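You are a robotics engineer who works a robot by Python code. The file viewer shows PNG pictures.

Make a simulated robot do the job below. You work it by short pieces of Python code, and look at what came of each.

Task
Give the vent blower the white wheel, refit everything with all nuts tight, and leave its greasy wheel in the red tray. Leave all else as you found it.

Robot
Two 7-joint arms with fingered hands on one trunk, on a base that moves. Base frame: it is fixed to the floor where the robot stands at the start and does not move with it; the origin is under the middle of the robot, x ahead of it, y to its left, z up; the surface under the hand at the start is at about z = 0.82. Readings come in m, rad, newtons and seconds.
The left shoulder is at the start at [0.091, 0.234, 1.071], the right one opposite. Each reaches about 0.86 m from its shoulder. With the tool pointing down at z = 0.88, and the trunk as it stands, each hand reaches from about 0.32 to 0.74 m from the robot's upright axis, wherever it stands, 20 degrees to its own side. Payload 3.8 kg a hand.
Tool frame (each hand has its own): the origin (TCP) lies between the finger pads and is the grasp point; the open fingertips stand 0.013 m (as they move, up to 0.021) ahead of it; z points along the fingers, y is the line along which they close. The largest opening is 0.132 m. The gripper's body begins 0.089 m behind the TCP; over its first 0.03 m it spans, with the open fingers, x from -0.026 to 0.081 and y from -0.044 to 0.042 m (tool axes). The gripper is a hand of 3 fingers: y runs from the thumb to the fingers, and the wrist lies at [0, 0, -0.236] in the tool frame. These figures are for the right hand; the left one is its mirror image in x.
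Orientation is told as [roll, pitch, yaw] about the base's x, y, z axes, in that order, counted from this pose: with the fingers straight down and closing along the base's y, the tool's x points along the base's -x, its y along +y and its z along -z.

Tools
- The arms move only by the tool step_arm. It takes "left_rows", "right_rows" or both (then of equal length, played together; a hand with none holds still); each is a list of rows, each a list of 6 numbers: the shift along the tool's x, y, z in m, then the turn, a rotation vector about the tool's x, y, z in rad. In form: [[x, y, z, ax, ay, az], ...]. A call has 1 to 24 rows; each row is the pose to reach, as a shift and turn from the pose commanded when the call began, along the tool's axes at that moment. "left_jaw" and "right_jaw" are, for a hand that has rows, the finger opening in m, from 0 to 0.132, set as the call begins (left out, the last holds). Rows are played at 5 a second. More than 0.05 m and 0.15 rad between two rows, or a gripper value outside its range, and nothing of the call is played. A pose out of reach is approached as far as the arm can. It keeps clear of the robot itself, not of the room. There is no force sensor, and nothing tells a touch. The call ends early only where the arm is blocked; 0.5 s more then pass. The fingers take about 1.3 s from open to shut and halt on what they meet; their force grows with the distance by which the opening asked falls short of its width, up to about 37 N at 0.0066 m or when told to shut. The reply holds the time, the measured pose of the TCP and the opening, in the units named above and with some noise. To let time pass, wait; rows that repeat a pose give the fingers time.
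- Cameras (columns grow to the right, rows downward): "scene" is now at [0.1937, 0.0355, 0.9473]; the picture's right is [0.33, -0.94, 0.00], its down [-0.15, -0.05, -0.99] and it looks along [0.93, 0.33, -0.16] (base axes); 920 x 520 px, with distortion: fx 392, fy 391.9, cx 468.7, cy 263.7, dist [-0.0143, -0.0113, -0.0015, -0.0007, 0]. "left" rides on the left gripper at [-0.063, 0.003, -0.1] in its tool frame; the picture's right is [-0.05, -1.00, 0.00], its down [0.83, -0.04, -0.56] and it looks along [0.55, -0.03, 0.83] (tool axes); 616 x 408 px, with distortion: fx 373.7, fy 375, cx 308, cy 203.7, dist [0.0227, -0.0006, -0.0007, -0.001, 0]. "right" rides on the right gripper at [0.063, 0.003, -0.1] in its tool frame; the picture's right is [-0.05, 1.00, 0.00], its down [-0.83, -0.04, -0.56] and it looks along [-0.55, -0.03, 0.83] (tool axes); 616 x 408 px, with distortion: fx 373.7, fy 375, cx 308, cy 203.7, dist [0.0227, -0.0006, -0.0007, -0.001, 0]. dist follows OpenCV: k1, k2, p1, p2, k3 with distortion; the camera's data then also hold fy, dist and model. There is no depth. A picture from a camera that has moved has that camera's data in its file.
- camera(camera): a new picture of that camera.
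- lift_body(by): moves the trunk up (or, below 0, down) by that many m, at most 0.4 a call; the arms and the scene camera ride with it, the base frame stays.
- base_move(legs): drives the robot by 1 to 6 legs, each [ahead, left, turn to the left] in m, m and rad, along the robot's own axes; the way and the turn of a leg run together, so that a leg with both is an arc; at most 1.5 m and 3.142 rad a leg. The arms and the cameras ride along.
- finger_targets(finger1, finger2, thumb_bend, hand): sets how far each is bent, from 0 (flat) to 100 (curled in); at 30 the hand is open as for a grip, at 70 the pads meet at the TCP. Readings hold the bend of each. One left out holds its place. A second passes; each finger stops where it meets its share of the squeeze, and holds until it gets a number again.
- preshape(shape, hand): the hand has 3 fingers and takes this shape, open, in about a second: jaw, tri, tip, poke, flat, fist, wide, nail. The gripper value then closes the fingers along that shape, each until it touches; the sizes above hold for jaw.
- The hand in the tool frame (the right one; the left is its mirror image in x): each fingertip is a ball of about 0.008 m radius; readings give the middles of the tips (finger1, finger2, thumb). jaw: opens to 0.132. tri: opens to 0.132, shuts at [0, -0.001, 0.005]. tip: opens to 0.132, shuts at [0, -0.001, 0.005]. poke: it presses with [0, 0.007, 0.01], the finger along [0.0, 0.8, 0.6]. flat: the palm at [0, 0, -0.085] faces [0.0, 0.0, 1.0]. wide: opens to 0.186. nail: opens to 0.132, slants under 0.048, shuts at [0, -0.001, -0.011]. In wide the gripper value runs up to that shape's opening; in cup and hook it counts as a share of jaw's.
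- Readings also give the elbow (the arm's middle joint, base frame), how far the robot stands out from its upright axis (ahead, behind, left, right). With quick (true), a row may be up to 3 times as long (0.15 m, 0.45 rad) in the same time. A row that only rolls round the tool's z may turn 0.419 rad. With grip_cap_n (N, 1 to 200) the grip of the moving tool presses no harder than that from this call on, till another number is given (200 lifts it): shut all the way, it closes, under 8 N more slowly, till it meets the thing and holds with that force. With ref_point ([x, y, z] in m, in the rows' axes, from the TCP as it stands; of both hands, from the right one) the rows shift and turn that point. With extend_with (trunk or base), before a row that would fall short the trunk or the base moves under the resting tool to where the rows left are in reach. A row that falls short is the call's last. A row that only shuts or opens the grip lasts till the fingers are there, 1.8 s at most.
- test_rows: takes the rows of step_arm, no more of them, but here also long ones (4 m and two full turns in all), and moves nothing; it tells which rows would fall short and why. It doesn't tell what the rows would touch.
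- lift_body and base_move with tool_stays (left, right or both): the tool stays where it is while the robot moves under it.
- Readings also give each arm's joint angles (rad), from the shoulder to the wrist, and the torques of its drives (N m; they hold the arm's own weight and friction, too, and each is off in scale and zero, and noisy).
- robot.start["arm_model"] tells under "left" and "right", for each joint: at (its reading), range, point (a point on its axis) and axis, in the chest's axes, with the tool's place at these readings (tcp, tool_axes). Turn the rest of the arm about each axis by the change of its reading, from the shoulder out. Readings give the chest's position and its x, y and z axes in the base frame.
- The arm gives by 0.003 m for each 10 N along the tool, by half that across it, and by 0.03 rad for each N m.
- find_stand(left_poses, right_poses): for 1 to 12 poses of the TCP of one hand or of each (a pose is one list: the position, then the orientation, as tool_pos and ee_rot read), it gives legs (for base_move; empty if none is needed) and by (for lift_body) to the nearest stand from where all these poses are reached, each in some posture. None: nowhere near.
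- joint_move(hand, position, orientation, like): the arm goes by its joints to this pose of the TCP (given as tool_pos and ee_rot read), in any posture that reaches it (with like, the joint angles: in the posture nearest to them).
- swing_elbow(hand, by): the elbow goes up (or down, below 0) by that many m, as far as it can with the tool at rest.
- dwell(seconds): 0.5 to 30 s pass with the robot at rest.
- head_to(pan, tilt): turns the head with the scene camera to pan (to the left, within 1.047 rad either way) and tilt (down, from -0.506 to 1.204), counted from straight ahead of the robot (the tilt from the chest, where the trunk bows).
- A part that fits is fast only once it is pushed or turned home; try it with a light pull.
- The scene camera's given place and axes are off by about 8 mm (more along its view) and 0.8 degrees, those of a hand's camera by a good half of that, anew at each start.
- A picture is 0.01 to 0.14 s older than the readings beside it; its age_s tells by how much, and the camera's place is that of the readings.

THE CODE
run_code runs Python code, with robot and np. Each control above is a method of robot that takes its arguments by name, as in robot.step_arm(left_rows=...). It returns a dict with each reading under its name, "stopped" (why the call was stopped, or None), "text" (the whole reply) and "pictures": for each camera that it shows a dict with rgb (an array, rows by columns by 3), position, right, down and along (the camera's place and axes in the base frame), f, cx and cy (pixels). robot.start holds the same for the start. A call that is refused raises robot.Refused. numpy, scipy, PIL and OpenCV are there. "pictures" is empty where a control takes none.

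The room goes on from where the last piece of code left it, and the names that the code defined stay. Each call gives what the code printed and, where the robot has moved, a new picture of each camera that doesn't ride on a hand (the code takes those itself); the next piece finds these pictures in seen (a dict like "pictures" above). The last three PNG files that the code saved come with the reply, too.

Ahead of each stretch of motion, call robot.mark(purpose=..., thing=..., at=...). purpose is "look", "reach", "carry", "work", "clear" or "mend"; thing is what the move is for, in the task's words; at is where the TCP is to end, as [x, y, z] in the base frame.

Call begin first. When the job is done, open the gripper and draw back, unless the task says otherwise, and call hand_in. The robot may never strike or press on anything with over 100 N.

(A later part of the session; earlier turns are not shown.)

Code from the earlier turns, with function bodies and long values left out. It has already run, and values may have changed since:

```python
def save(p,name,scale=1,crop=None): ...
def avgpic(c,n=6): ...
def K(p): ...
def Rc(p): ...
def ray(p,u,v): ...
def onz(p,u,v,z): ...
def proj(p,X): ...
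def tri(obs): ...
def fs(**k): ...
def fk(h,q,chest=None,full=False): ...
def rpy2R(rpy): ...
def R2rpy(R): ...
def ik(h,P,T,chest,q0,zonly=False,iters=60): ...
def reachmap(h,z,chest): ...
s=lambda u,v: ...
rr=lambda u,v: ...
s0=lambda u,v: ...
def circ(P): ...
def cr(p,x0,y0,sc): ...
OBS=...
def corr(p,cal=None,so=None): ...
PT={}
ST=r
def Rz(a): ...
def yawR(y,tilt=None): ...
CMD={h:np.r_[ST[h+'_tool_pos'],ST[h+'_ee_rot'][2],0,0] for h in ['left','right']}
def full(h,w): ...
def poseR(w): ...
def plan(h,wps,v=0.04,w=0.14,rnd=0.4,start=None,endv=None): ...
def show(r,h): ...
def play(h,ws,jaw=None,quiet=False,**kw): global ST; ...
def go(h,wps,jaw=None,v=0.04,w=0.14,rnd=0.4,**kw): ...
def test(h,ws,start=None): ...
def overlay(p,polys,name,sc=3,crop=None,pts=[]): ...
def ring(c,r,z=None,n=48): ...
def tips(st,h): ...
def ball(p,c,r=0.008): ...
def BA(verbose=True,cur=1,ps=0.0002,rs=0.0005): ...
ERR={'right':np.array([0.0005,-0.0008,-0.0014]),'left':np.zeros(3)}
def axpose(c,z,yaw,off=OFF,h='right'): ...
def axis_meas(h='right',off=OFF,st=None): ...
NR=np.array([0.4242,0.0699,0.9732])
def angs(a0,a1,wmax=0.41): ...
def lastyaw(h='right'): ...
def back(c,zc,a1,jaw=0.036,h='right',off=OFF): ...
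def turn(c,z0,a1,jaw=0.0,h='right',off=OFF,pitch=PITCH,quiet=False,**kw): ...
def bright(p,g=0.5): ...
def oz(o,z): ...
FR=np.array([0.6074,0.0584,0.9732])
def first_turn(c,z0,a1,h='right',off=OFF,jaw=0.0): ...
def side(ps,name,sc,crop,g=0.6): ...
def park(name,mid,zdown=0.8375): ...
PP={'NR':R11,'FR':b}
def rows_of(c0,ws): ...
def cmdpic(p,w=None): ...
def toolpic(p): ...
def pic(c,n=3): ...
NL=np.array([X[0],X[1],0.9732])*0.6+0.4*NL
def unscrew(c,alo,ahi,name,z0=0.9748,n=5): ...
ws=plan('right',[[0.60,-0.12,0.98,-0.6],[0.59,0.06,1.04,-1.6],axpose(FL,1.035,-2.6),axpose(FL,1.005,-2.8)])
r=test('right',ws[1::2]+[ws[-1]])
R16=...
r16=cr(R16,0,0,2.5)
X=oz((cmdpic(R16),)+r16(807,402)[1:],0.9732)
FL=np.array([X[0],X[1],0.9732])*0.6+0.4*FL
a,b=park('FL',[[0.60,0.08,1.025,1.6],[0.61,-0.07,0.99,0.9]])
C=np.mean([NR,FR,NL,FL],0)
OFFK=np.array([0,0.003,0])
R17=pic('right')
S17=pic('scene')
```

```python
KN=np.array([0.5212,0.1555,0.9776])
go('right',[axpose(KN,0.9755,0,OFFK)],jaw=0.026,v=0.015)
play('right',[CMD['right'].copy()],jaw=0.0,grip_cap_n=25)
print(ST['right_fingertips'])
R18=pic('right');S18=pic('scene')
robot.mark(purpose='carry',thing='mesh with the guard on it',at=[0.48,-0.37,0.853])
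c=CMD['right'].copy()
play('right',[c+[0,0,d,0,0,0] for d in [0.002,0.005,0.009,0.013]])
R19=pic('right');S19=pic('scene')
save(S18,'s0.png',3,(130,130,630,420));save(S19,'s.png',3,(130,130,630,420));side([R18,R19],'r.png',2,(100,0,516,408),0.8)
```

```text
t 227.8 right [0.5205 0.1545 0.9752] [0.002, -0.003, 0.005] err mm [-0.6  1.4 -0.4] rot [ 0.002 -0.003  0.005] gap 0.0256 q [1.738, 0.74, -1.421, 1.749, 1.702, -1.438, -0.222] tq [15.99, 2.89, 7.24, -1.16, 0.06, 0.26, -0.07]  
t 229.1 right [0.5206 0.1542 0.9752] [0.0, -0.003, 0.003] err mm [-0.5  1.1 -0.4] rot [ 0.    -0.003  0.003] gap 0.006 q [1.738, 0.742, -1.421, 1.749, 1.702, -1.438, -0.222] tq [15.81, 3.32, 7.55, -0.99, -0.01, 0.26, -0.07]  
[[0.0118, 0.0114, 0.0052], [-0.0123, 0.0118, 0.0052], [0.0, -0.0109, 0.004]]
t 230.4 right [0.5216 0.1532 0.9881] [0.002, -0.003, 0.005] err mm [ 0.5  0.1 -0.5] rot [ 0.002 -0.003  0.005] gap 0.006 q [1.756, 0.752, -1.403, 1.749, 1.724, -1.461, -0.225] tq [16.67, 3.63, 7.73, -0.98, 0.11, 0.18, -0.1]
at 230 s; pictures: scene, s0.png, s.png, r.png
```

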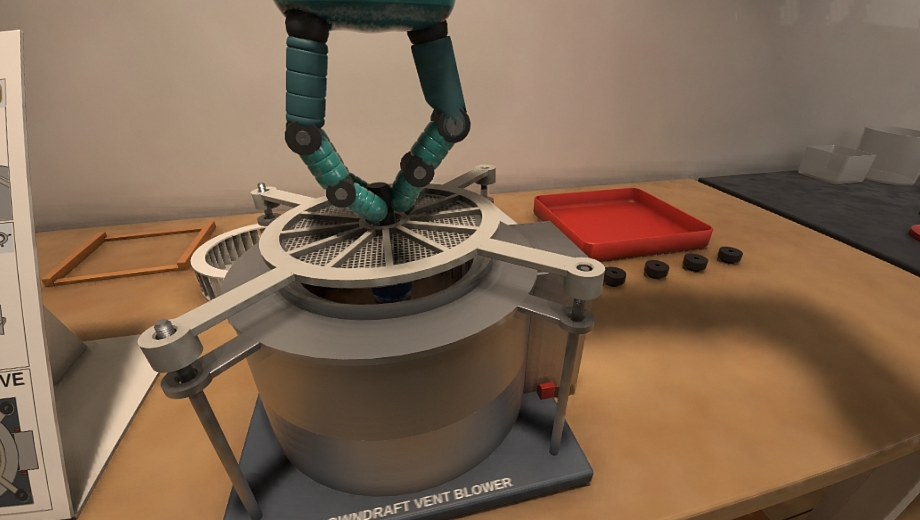

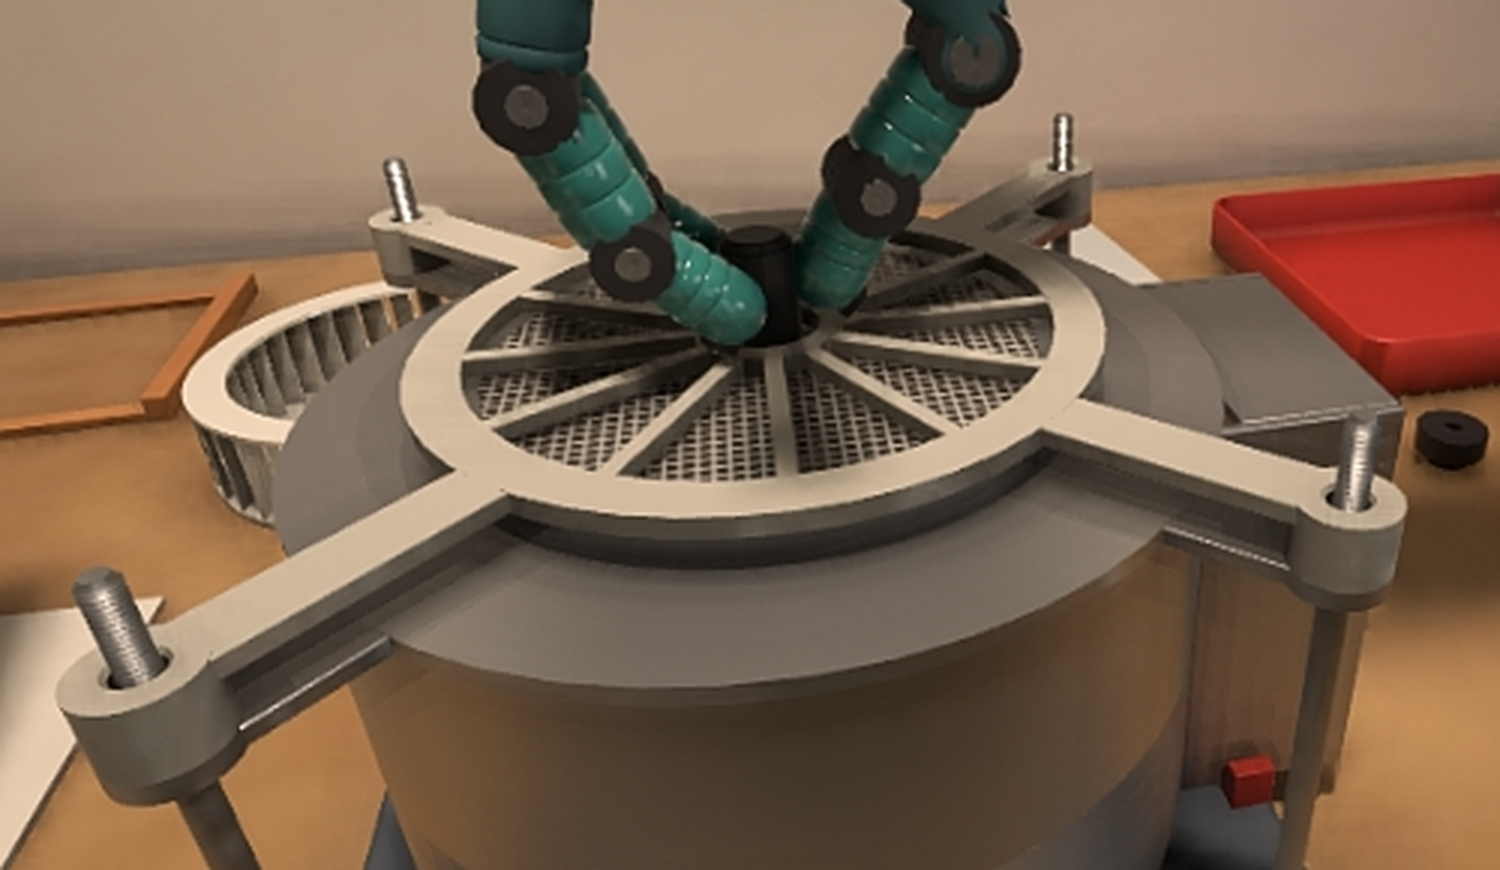

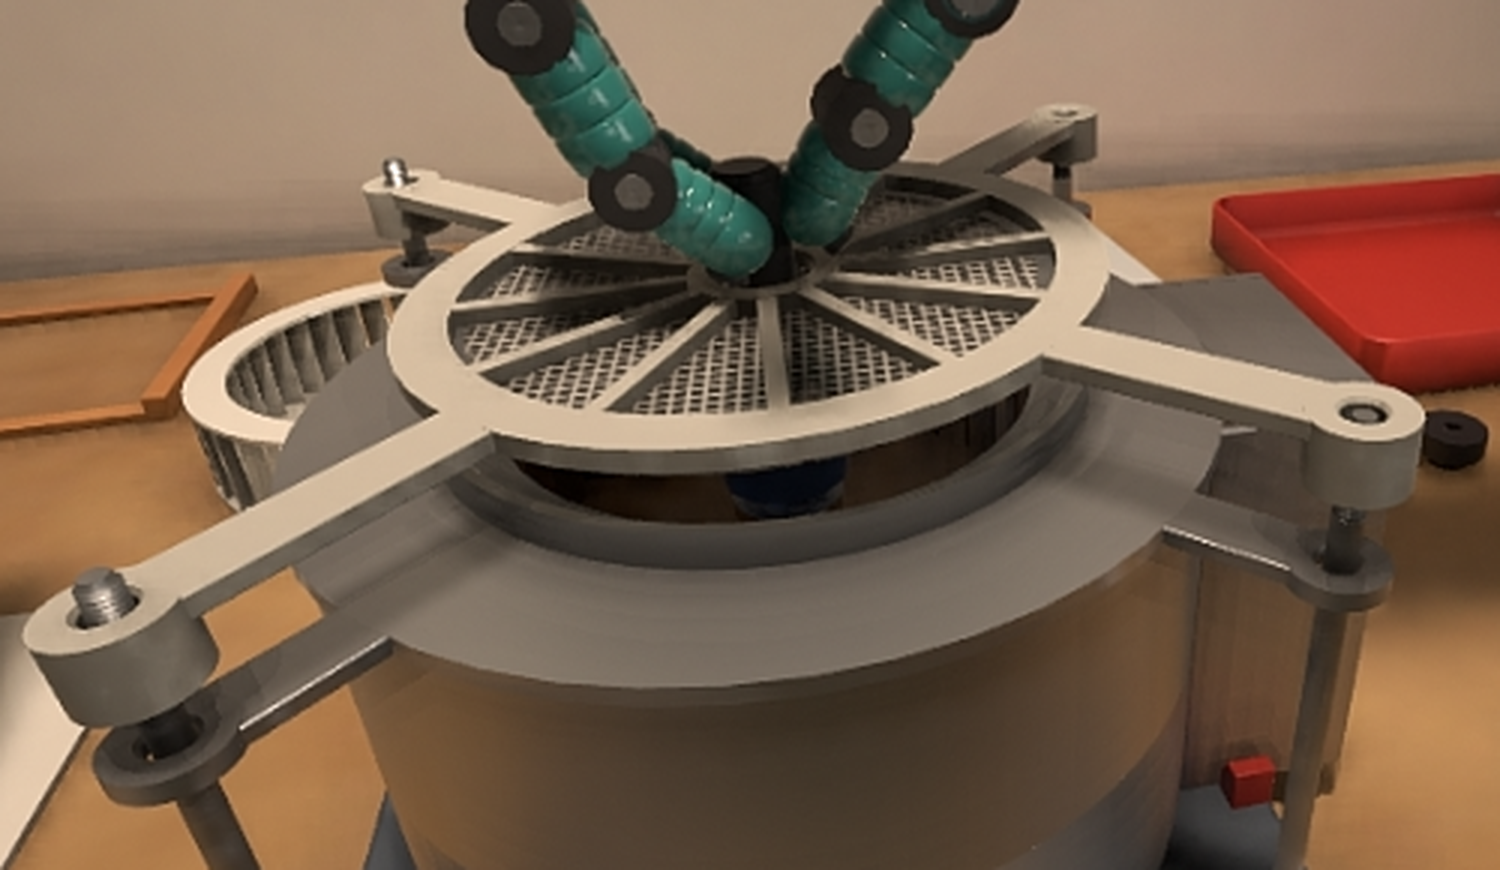

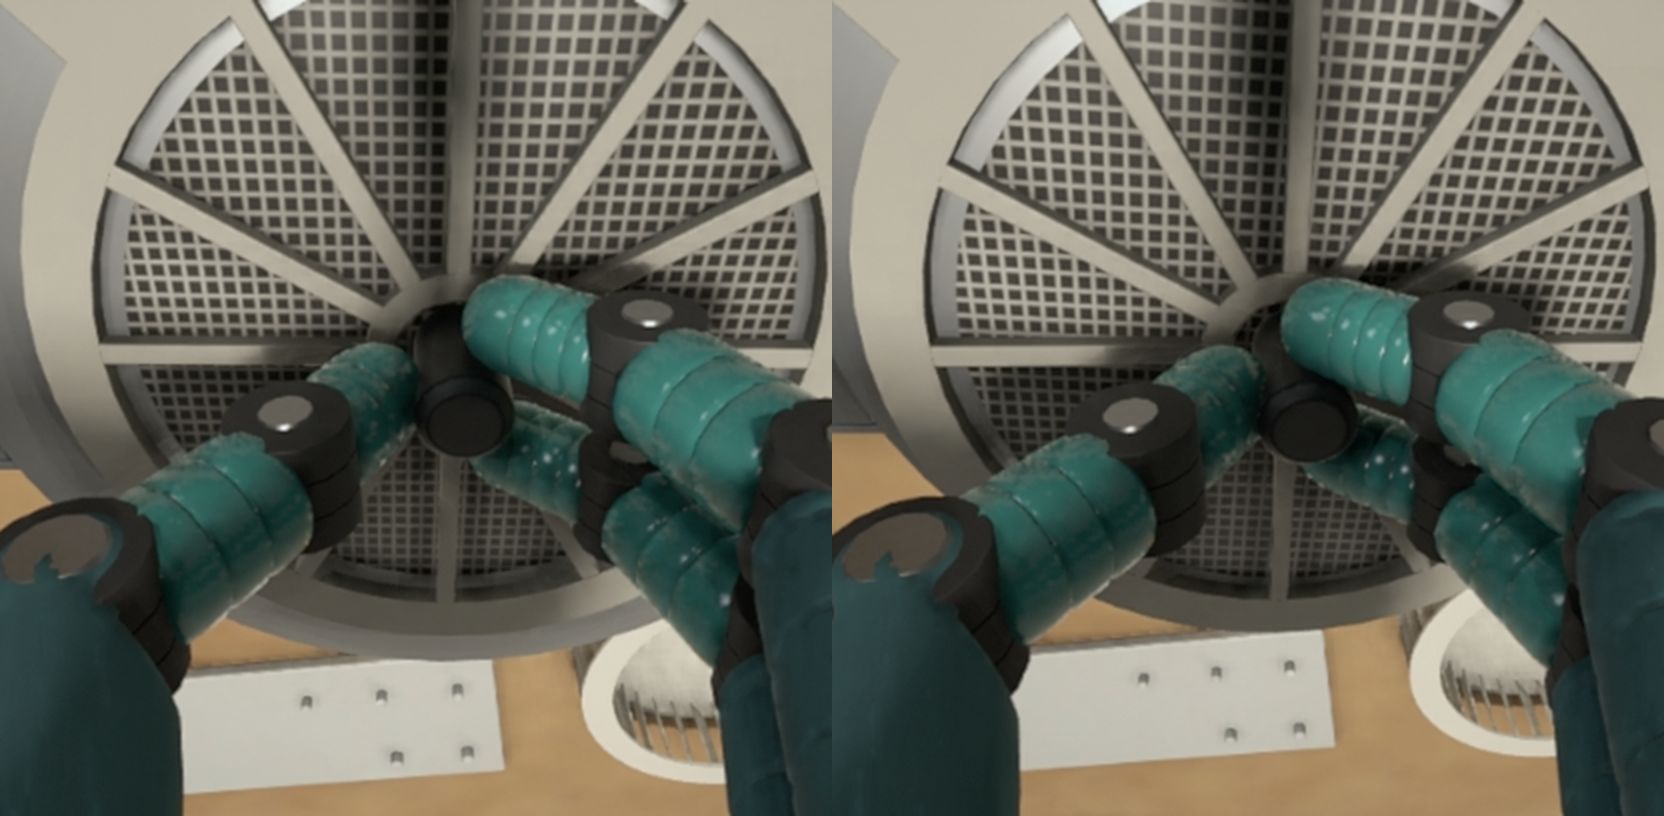

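```python
c=CMD['right'].copy()
play('right',[c+[0,0,d,0,0,0] for d in [0.004,0.010,0.017,0.025,0.033,0.040,0.045]])
R20=pic('right');S20=pic('scene')
save(S20,'s.png',2.6,(50,60,680,420));side([R19,R20],'r.png',2,(100,0,516,408),0.8)
print(ST['right_fingertips'])
```

```text
t 232.2 right [0.5206 0.1522 1.0333] [0.0, -0.003, 0.003] err mm [-0.5 -0.9 -0.3] rot [ 0.    -0.003  0.003] gap 0.0054 q [1.836, 0.777, -1.372, 1.731, 1.806, -1.518, -0.243] tq [17.3, 3.44, 8.11, -2.24, 0.18, 0.14, -0.13]  
[[0.0125, 0.0095, 0.0057], [-0.0124, 0.011, 0.0048], [0.0002, -0.0087, 0.003]]
at 232 s; pictures: scene, s.png, r.png
```

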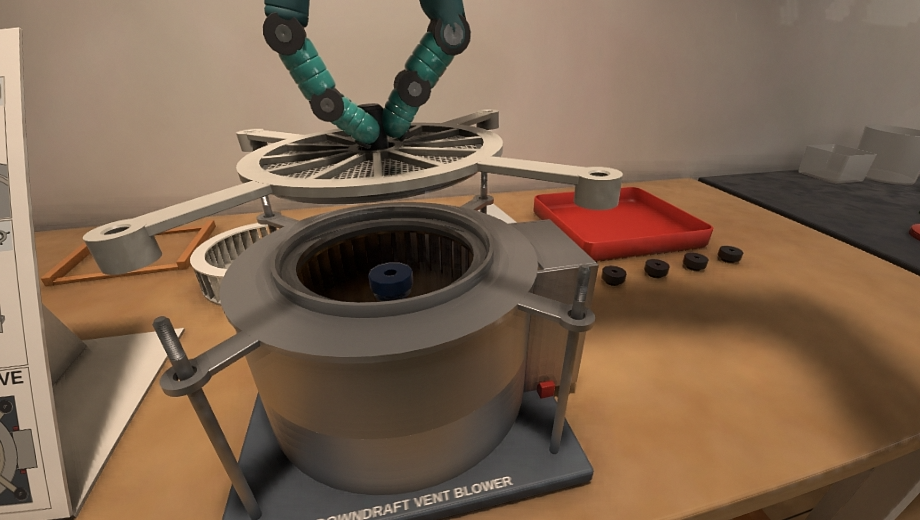

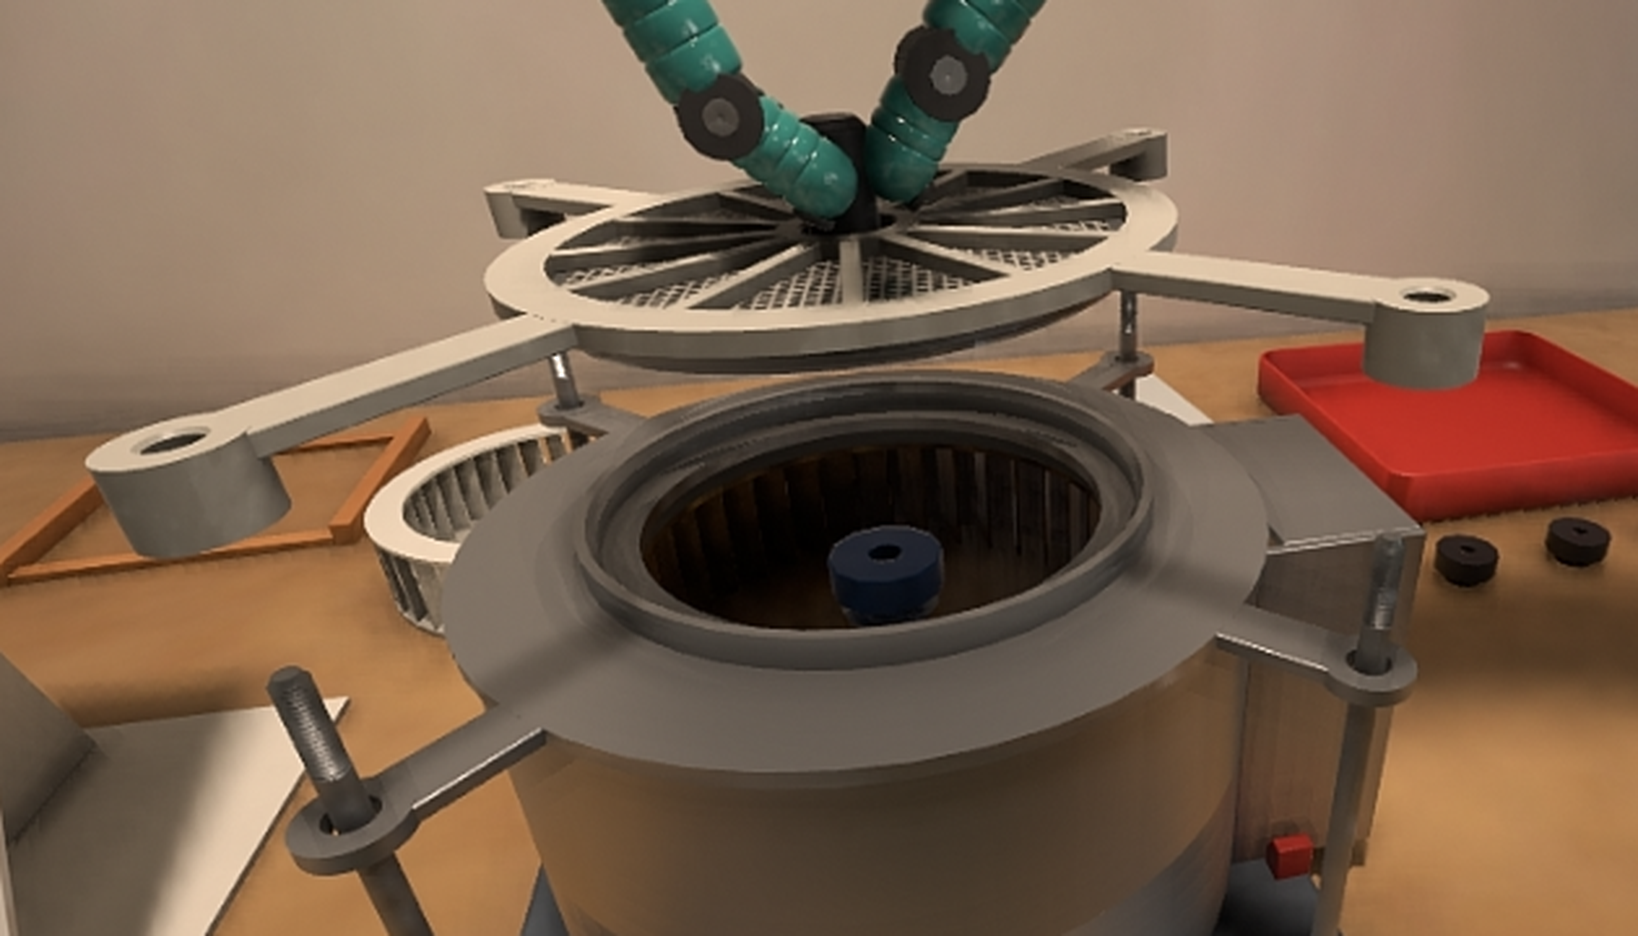

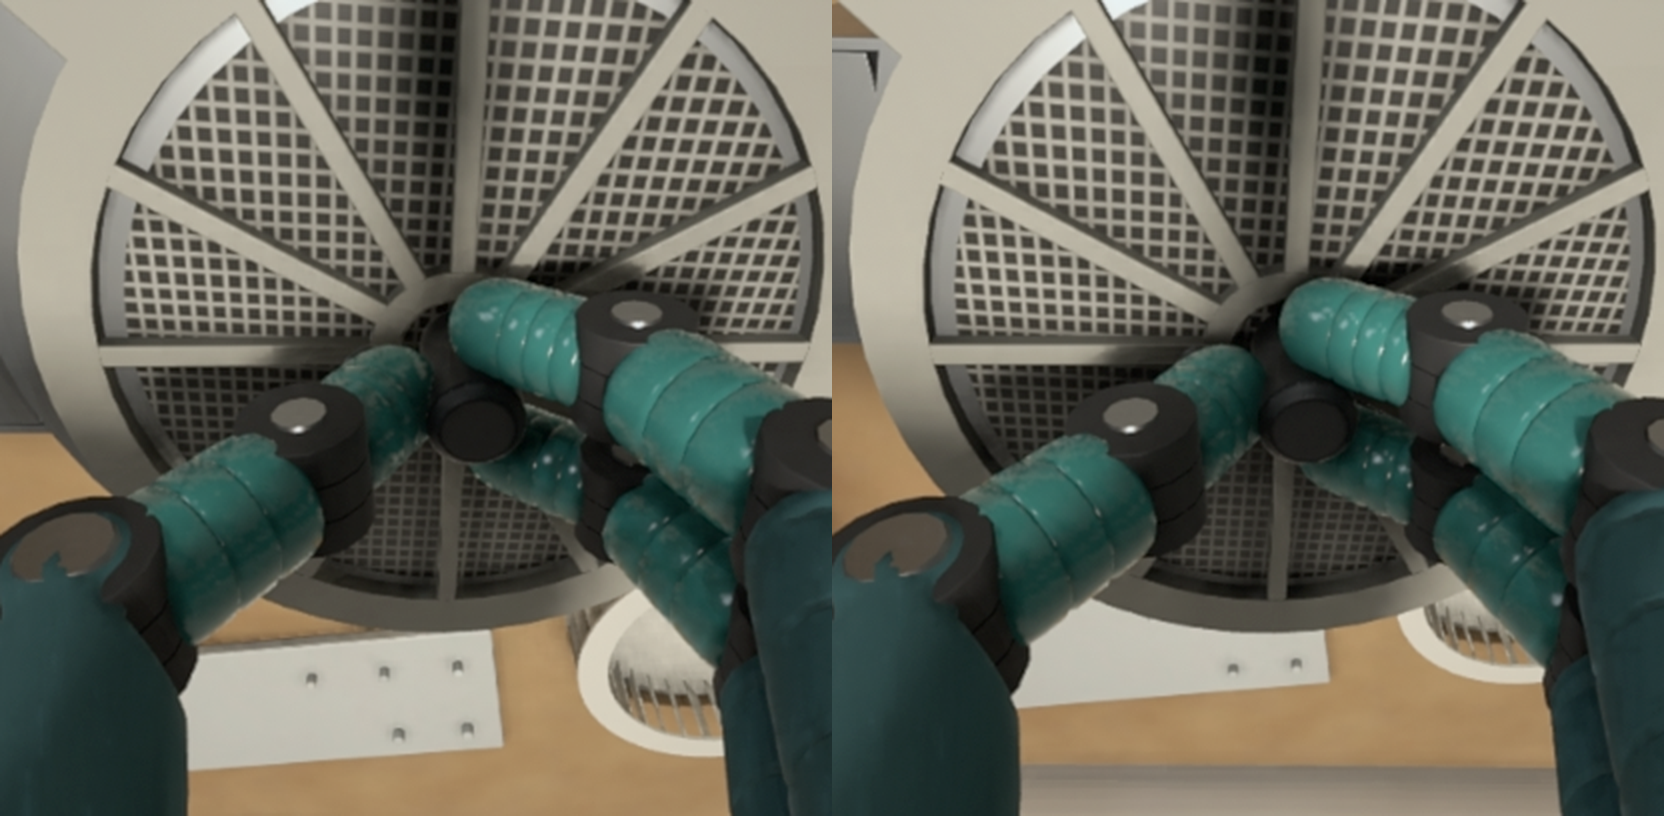

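```python
GP=np.array([0.475,-0.37])
ws=plan('right',[axpose([0.50,-0.12],1.035,0,OFFK),axpose(GP,0.97,0,OFFK),axpose(GP,0.865,0,OFFK)],v=0.028)
print(len(ws)); test('right',ws[1::2])
play('right',ws)
R21=pic('right');S21=pic('scene')
save(S21,'s.png',4,(600,180,920,420));side([R20,R21],'r.png',2,(100,0,516,408),0.8)
```

```text
24
every row is in reach
right fingertips at the last pose, as now bent (base frame): [[0.463, -0.363, 0.859], [0.487, -0.361, 0.86], [0.475, -0.381, 0.861]]
t 237.5 right [ 0.474  -0.3708  0.8643] [0.002, -0.003, 0.003] err mm [-0.9  1.6 -0.8] rot [ 0.002 -0.003  0.003] gap 0.0055 q [1.201, 1.674, -1.557, 1.499, 1.841, -1.063, -1.559] tq [9.5, 7.92, 6.61, -1.69, 0.0, 0.3, 0.01]
at 238 s; pictures: scene, s.png, r.png
```

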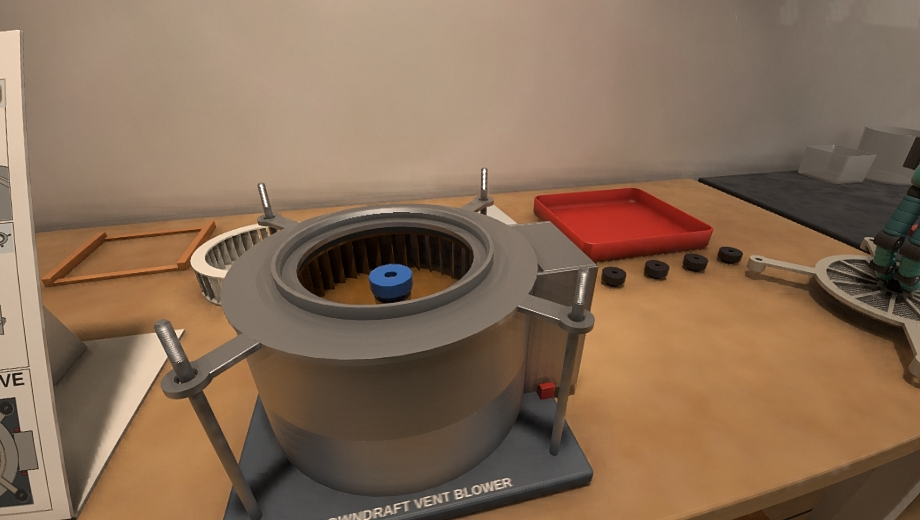

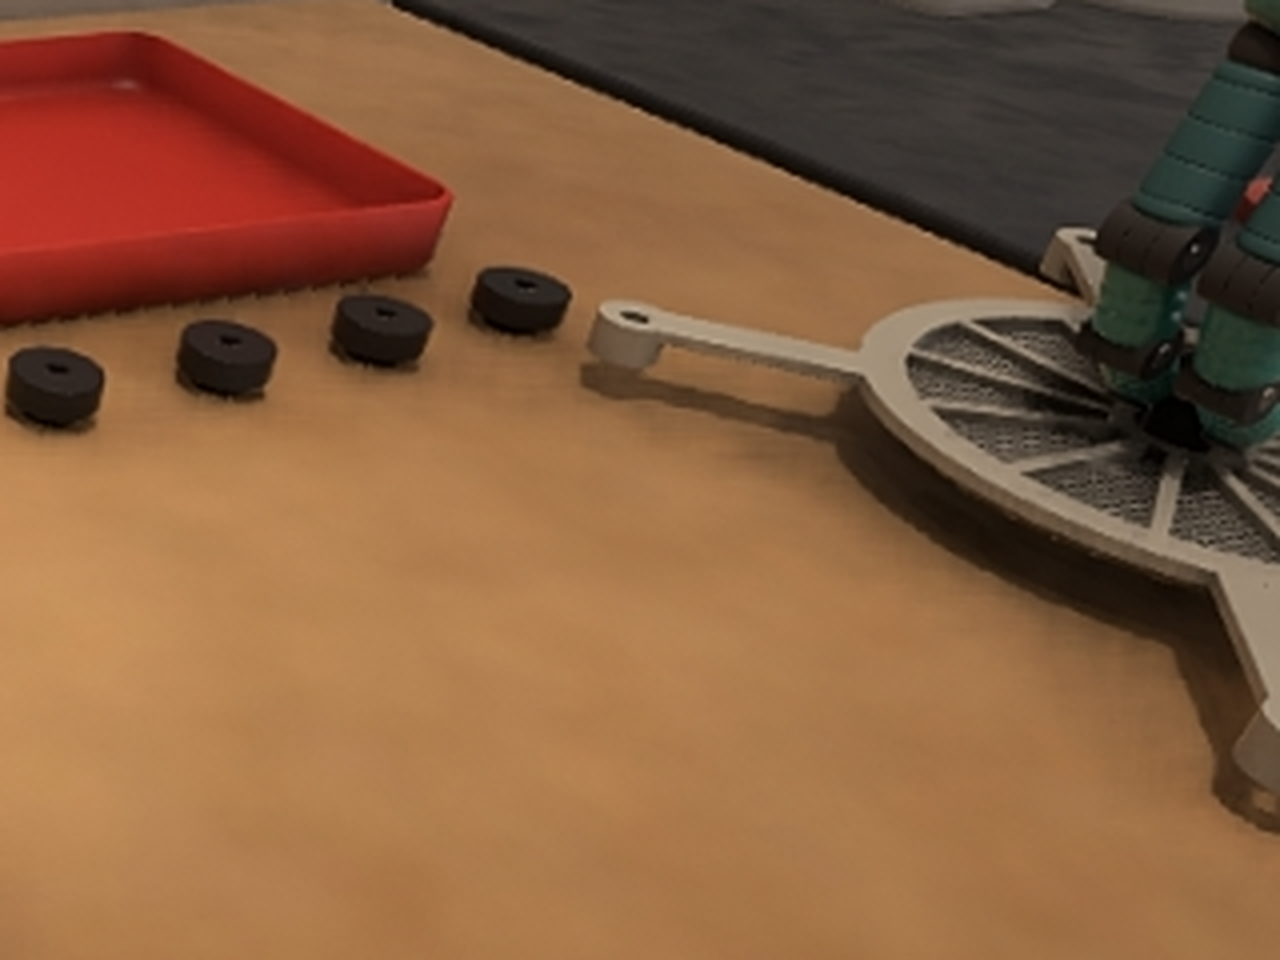

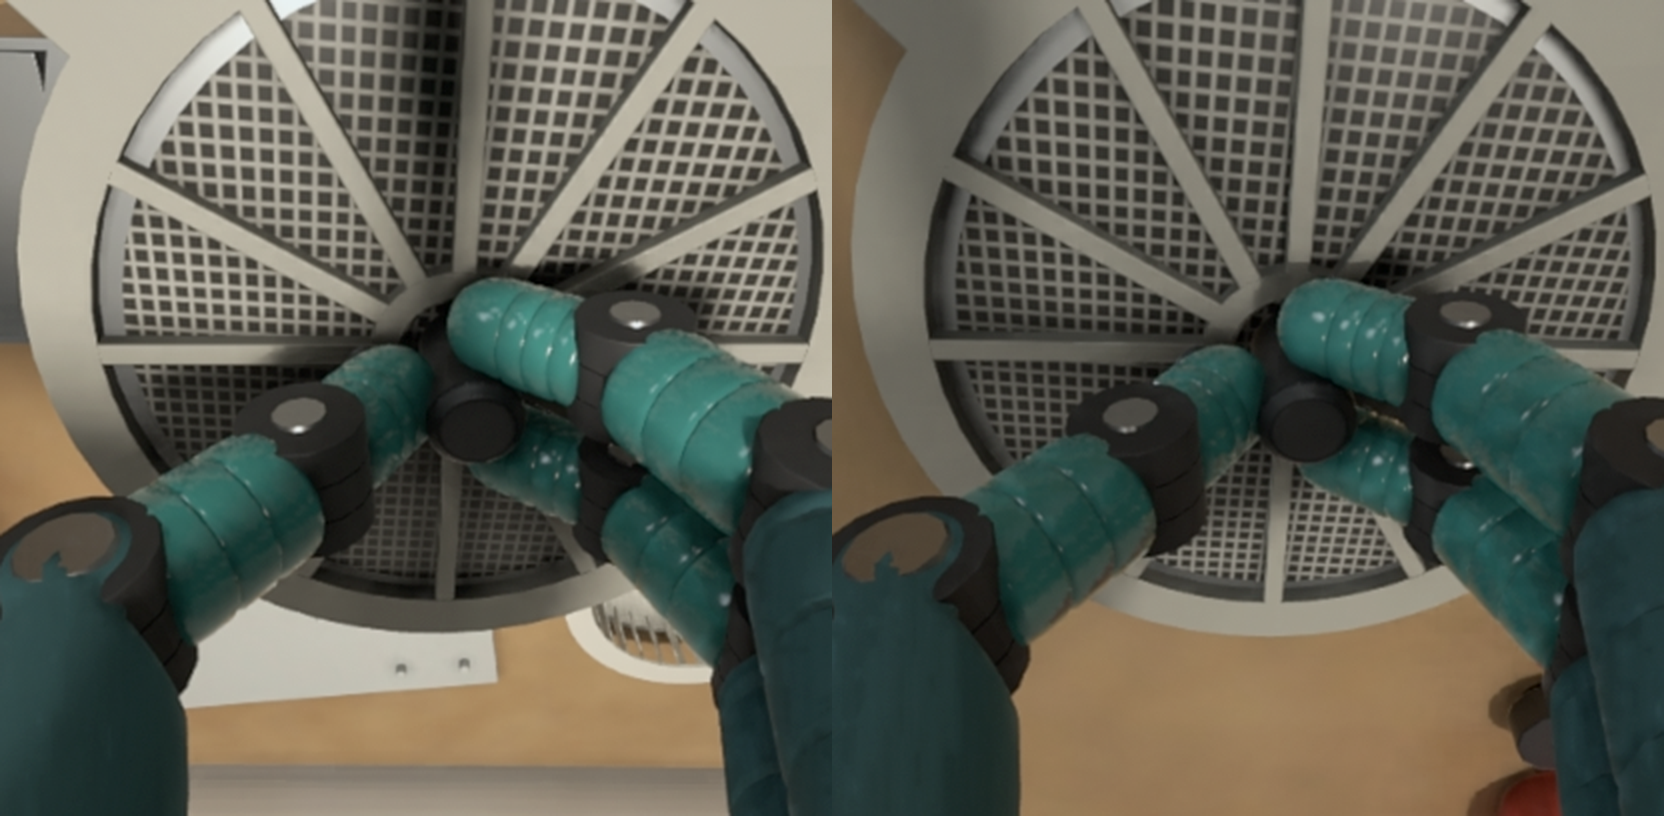

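```python
play('right',[axpose(GP,z_,0,OFFK) for z_ in [0.860,0.856,0.853,0.8512]])
R22=pic('right',2)
robot.mark(purpose='clear',thing='mesh and guard',at=[GP[0],GP[1],0.89])
c=CMD['right'].copy()
play('right',[c,c+[0,0,0.008,0,0,0],c+[0,0,0.025,0,0,0],c+[0,0,0.04,0,0,0]],jaw=0.03,grip_cap_n=200)
R23=pic('right');S23=pic('scene',8)
side([R22,R23],'r.png',2,(100,0,516,408),0.8)
overlay(bright(S23,0.8),[ring(C,0.07,0.9525),ring(C,0.0665,0.9525),ring(C,0.0665,0.947),ring(C,0.056,0.947),ring(C,0.07,0.944),ring(C,0.1,0.944)],'s.png',4.5,(210,180,560,380))
save(bright(S23,0.8),'s0.png',4.5,(210,180,560,380))
```

```text
t 238.6 right [ 0.4754 -0.371   0.8503] [0.002, -0.003, 0.003] err mm [ 0.5  1.4 -1. ] rot [ 0.002 -0.003  0.003] gap 0.0055 q [1.175, 1.651, -1.562, 1.482, 1.84, -1.031, -1.562] tq [9.69, 8.41, 6.76, -1.84, 0.11, 0.23, -0.11]  
t 240.6 right [ 0.4759 -0.3723  0.8916] [0.0, -0.005, 0.005] err mm [1.  0.1 0.3] rot [ 0.    -0.005  0.005] gap 0.0319 q [1.222, 1.71, -1.517, 1.52, 1.841, -1.124, -1.557] tq [9.58, 6.94, 6.7, -1.94, 0.09, 0.15, -0.09]
at 241 s; pictures: scene, r.png, s.png, s0.png
```

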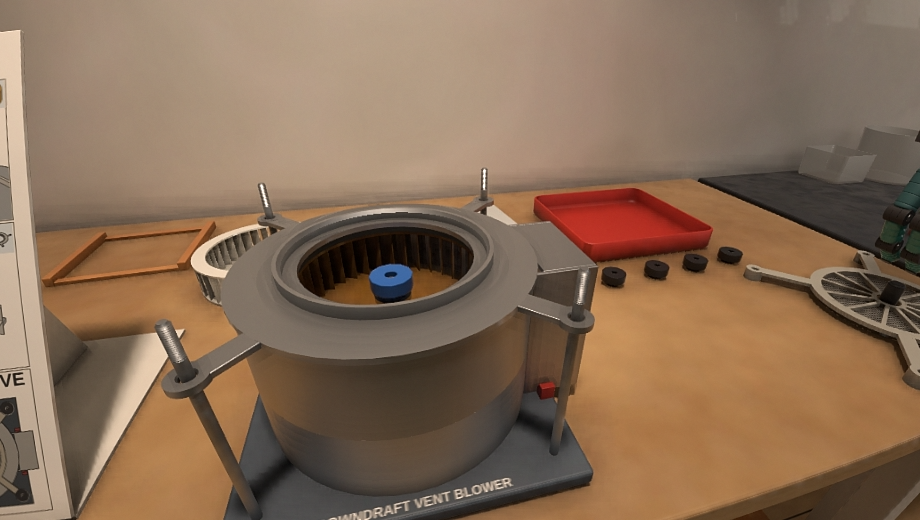

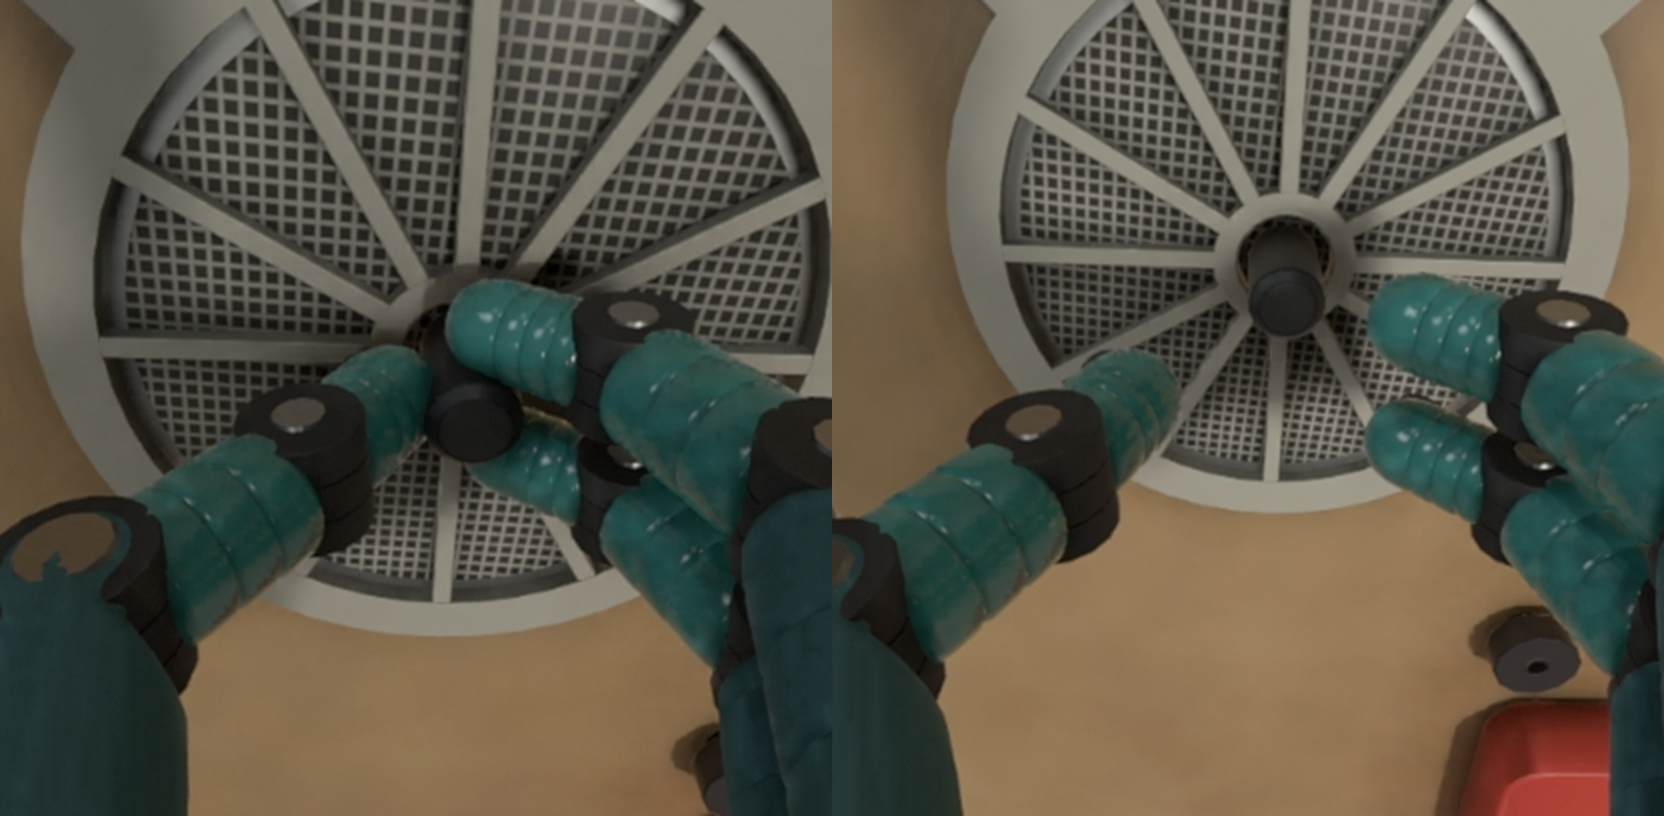

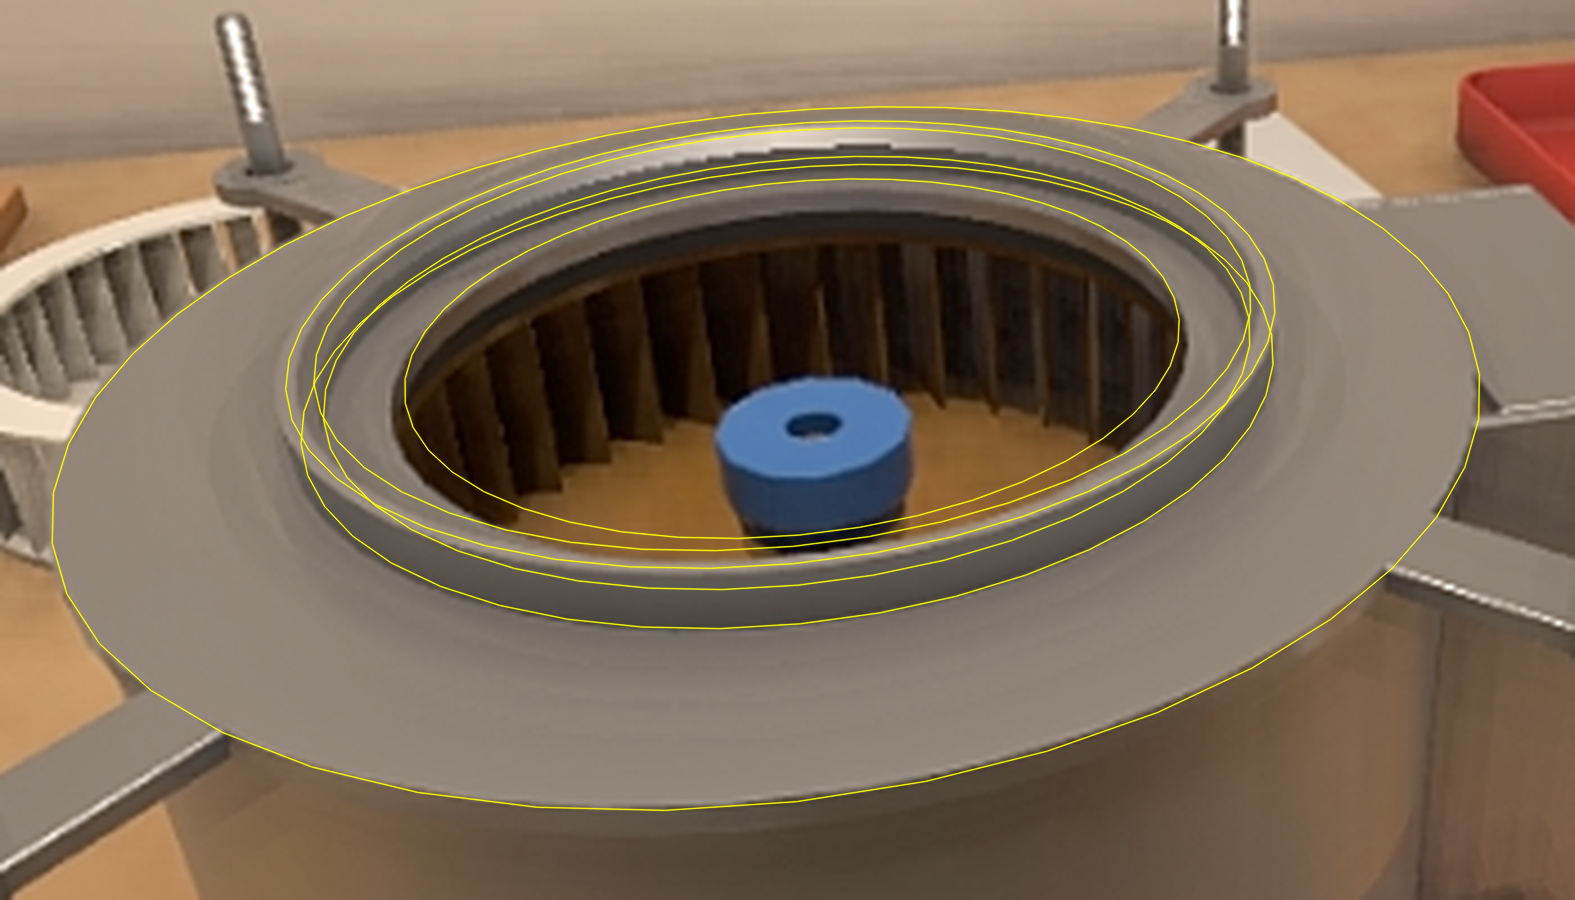

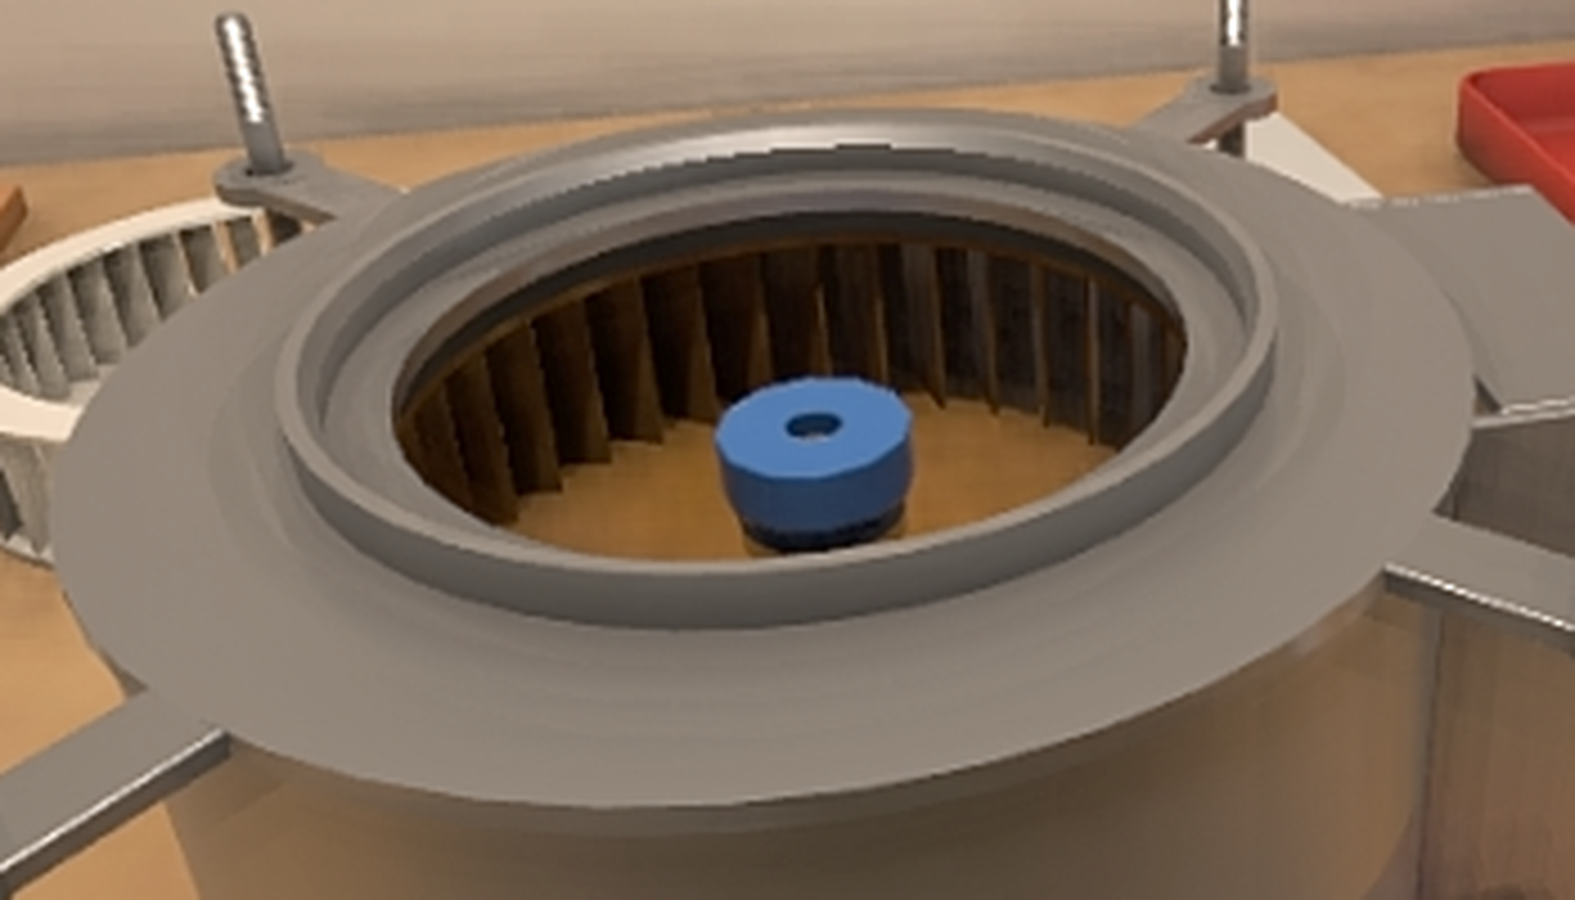

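```python
RG=np.array([C[0],C[1]+0.078])
TI=[0.04,0.0]
def P6(x,y,z,yaw=0,t=(0,0),h='right'): return np.r_[np.array([x,y,z])-ERR[h],yaw,t]
ERR['right']=np.array([0.0001,0.0,-0.0004])
robot.mark(purpose='reach',thing='inlet ring',at=[RG[0],RG[1],0.9455])
go('right',[[0.49,-0.27,1.0,0],[0.515,0.13,1.06,0]],jaw=0.06)
R24=pic('right')
go('right',[P6(RG[0],RG[1],1.025,0,TI),P6(RG[0],RG[1],0.985,0,TI)])
R25=pic('right');S25=pic('scene')
for p_,n in [(R24,'r0.png'),(R25,'r.png')]:
    overlay(cmdpic(p_),[ring(C,0.071,0.9515),ring(C,0.057,0.944),ring(C,0.1,0.944)],n,2.5,None,[FL,FR,NL,NR])
```

```text
t 244.3 right [0.5156 0.1308 1.0595] [0.0, -0.003, 0.003] err mm [ 0.6  0.8 -0.5] rot [ 0.    -0.003  0.003] gap 0.0597 q [1.864, 0.855, -1.346, 1.775, 1.854, -1.557, -0.262] tq [15.3, 2.87, 7.6, -1.9, 0.02, 0.34, -0.1]  
t 245.8 right [0.5224 0.2351 0.9843] [0.039, 0.0, 0.0] err mm [ 1.5  1.3 -1.1] rot [-0.001  0.     0.   ] gap 0.0597 q [1.805, 0.539, -1.408, 1.574, 1.738, -1.426, -0.182] tq [15.72, 4.06, 7.38, -0.93, 0.01, 0.35, -0.13]
at 246 s; pictures: scene, r0.png, r.png
```

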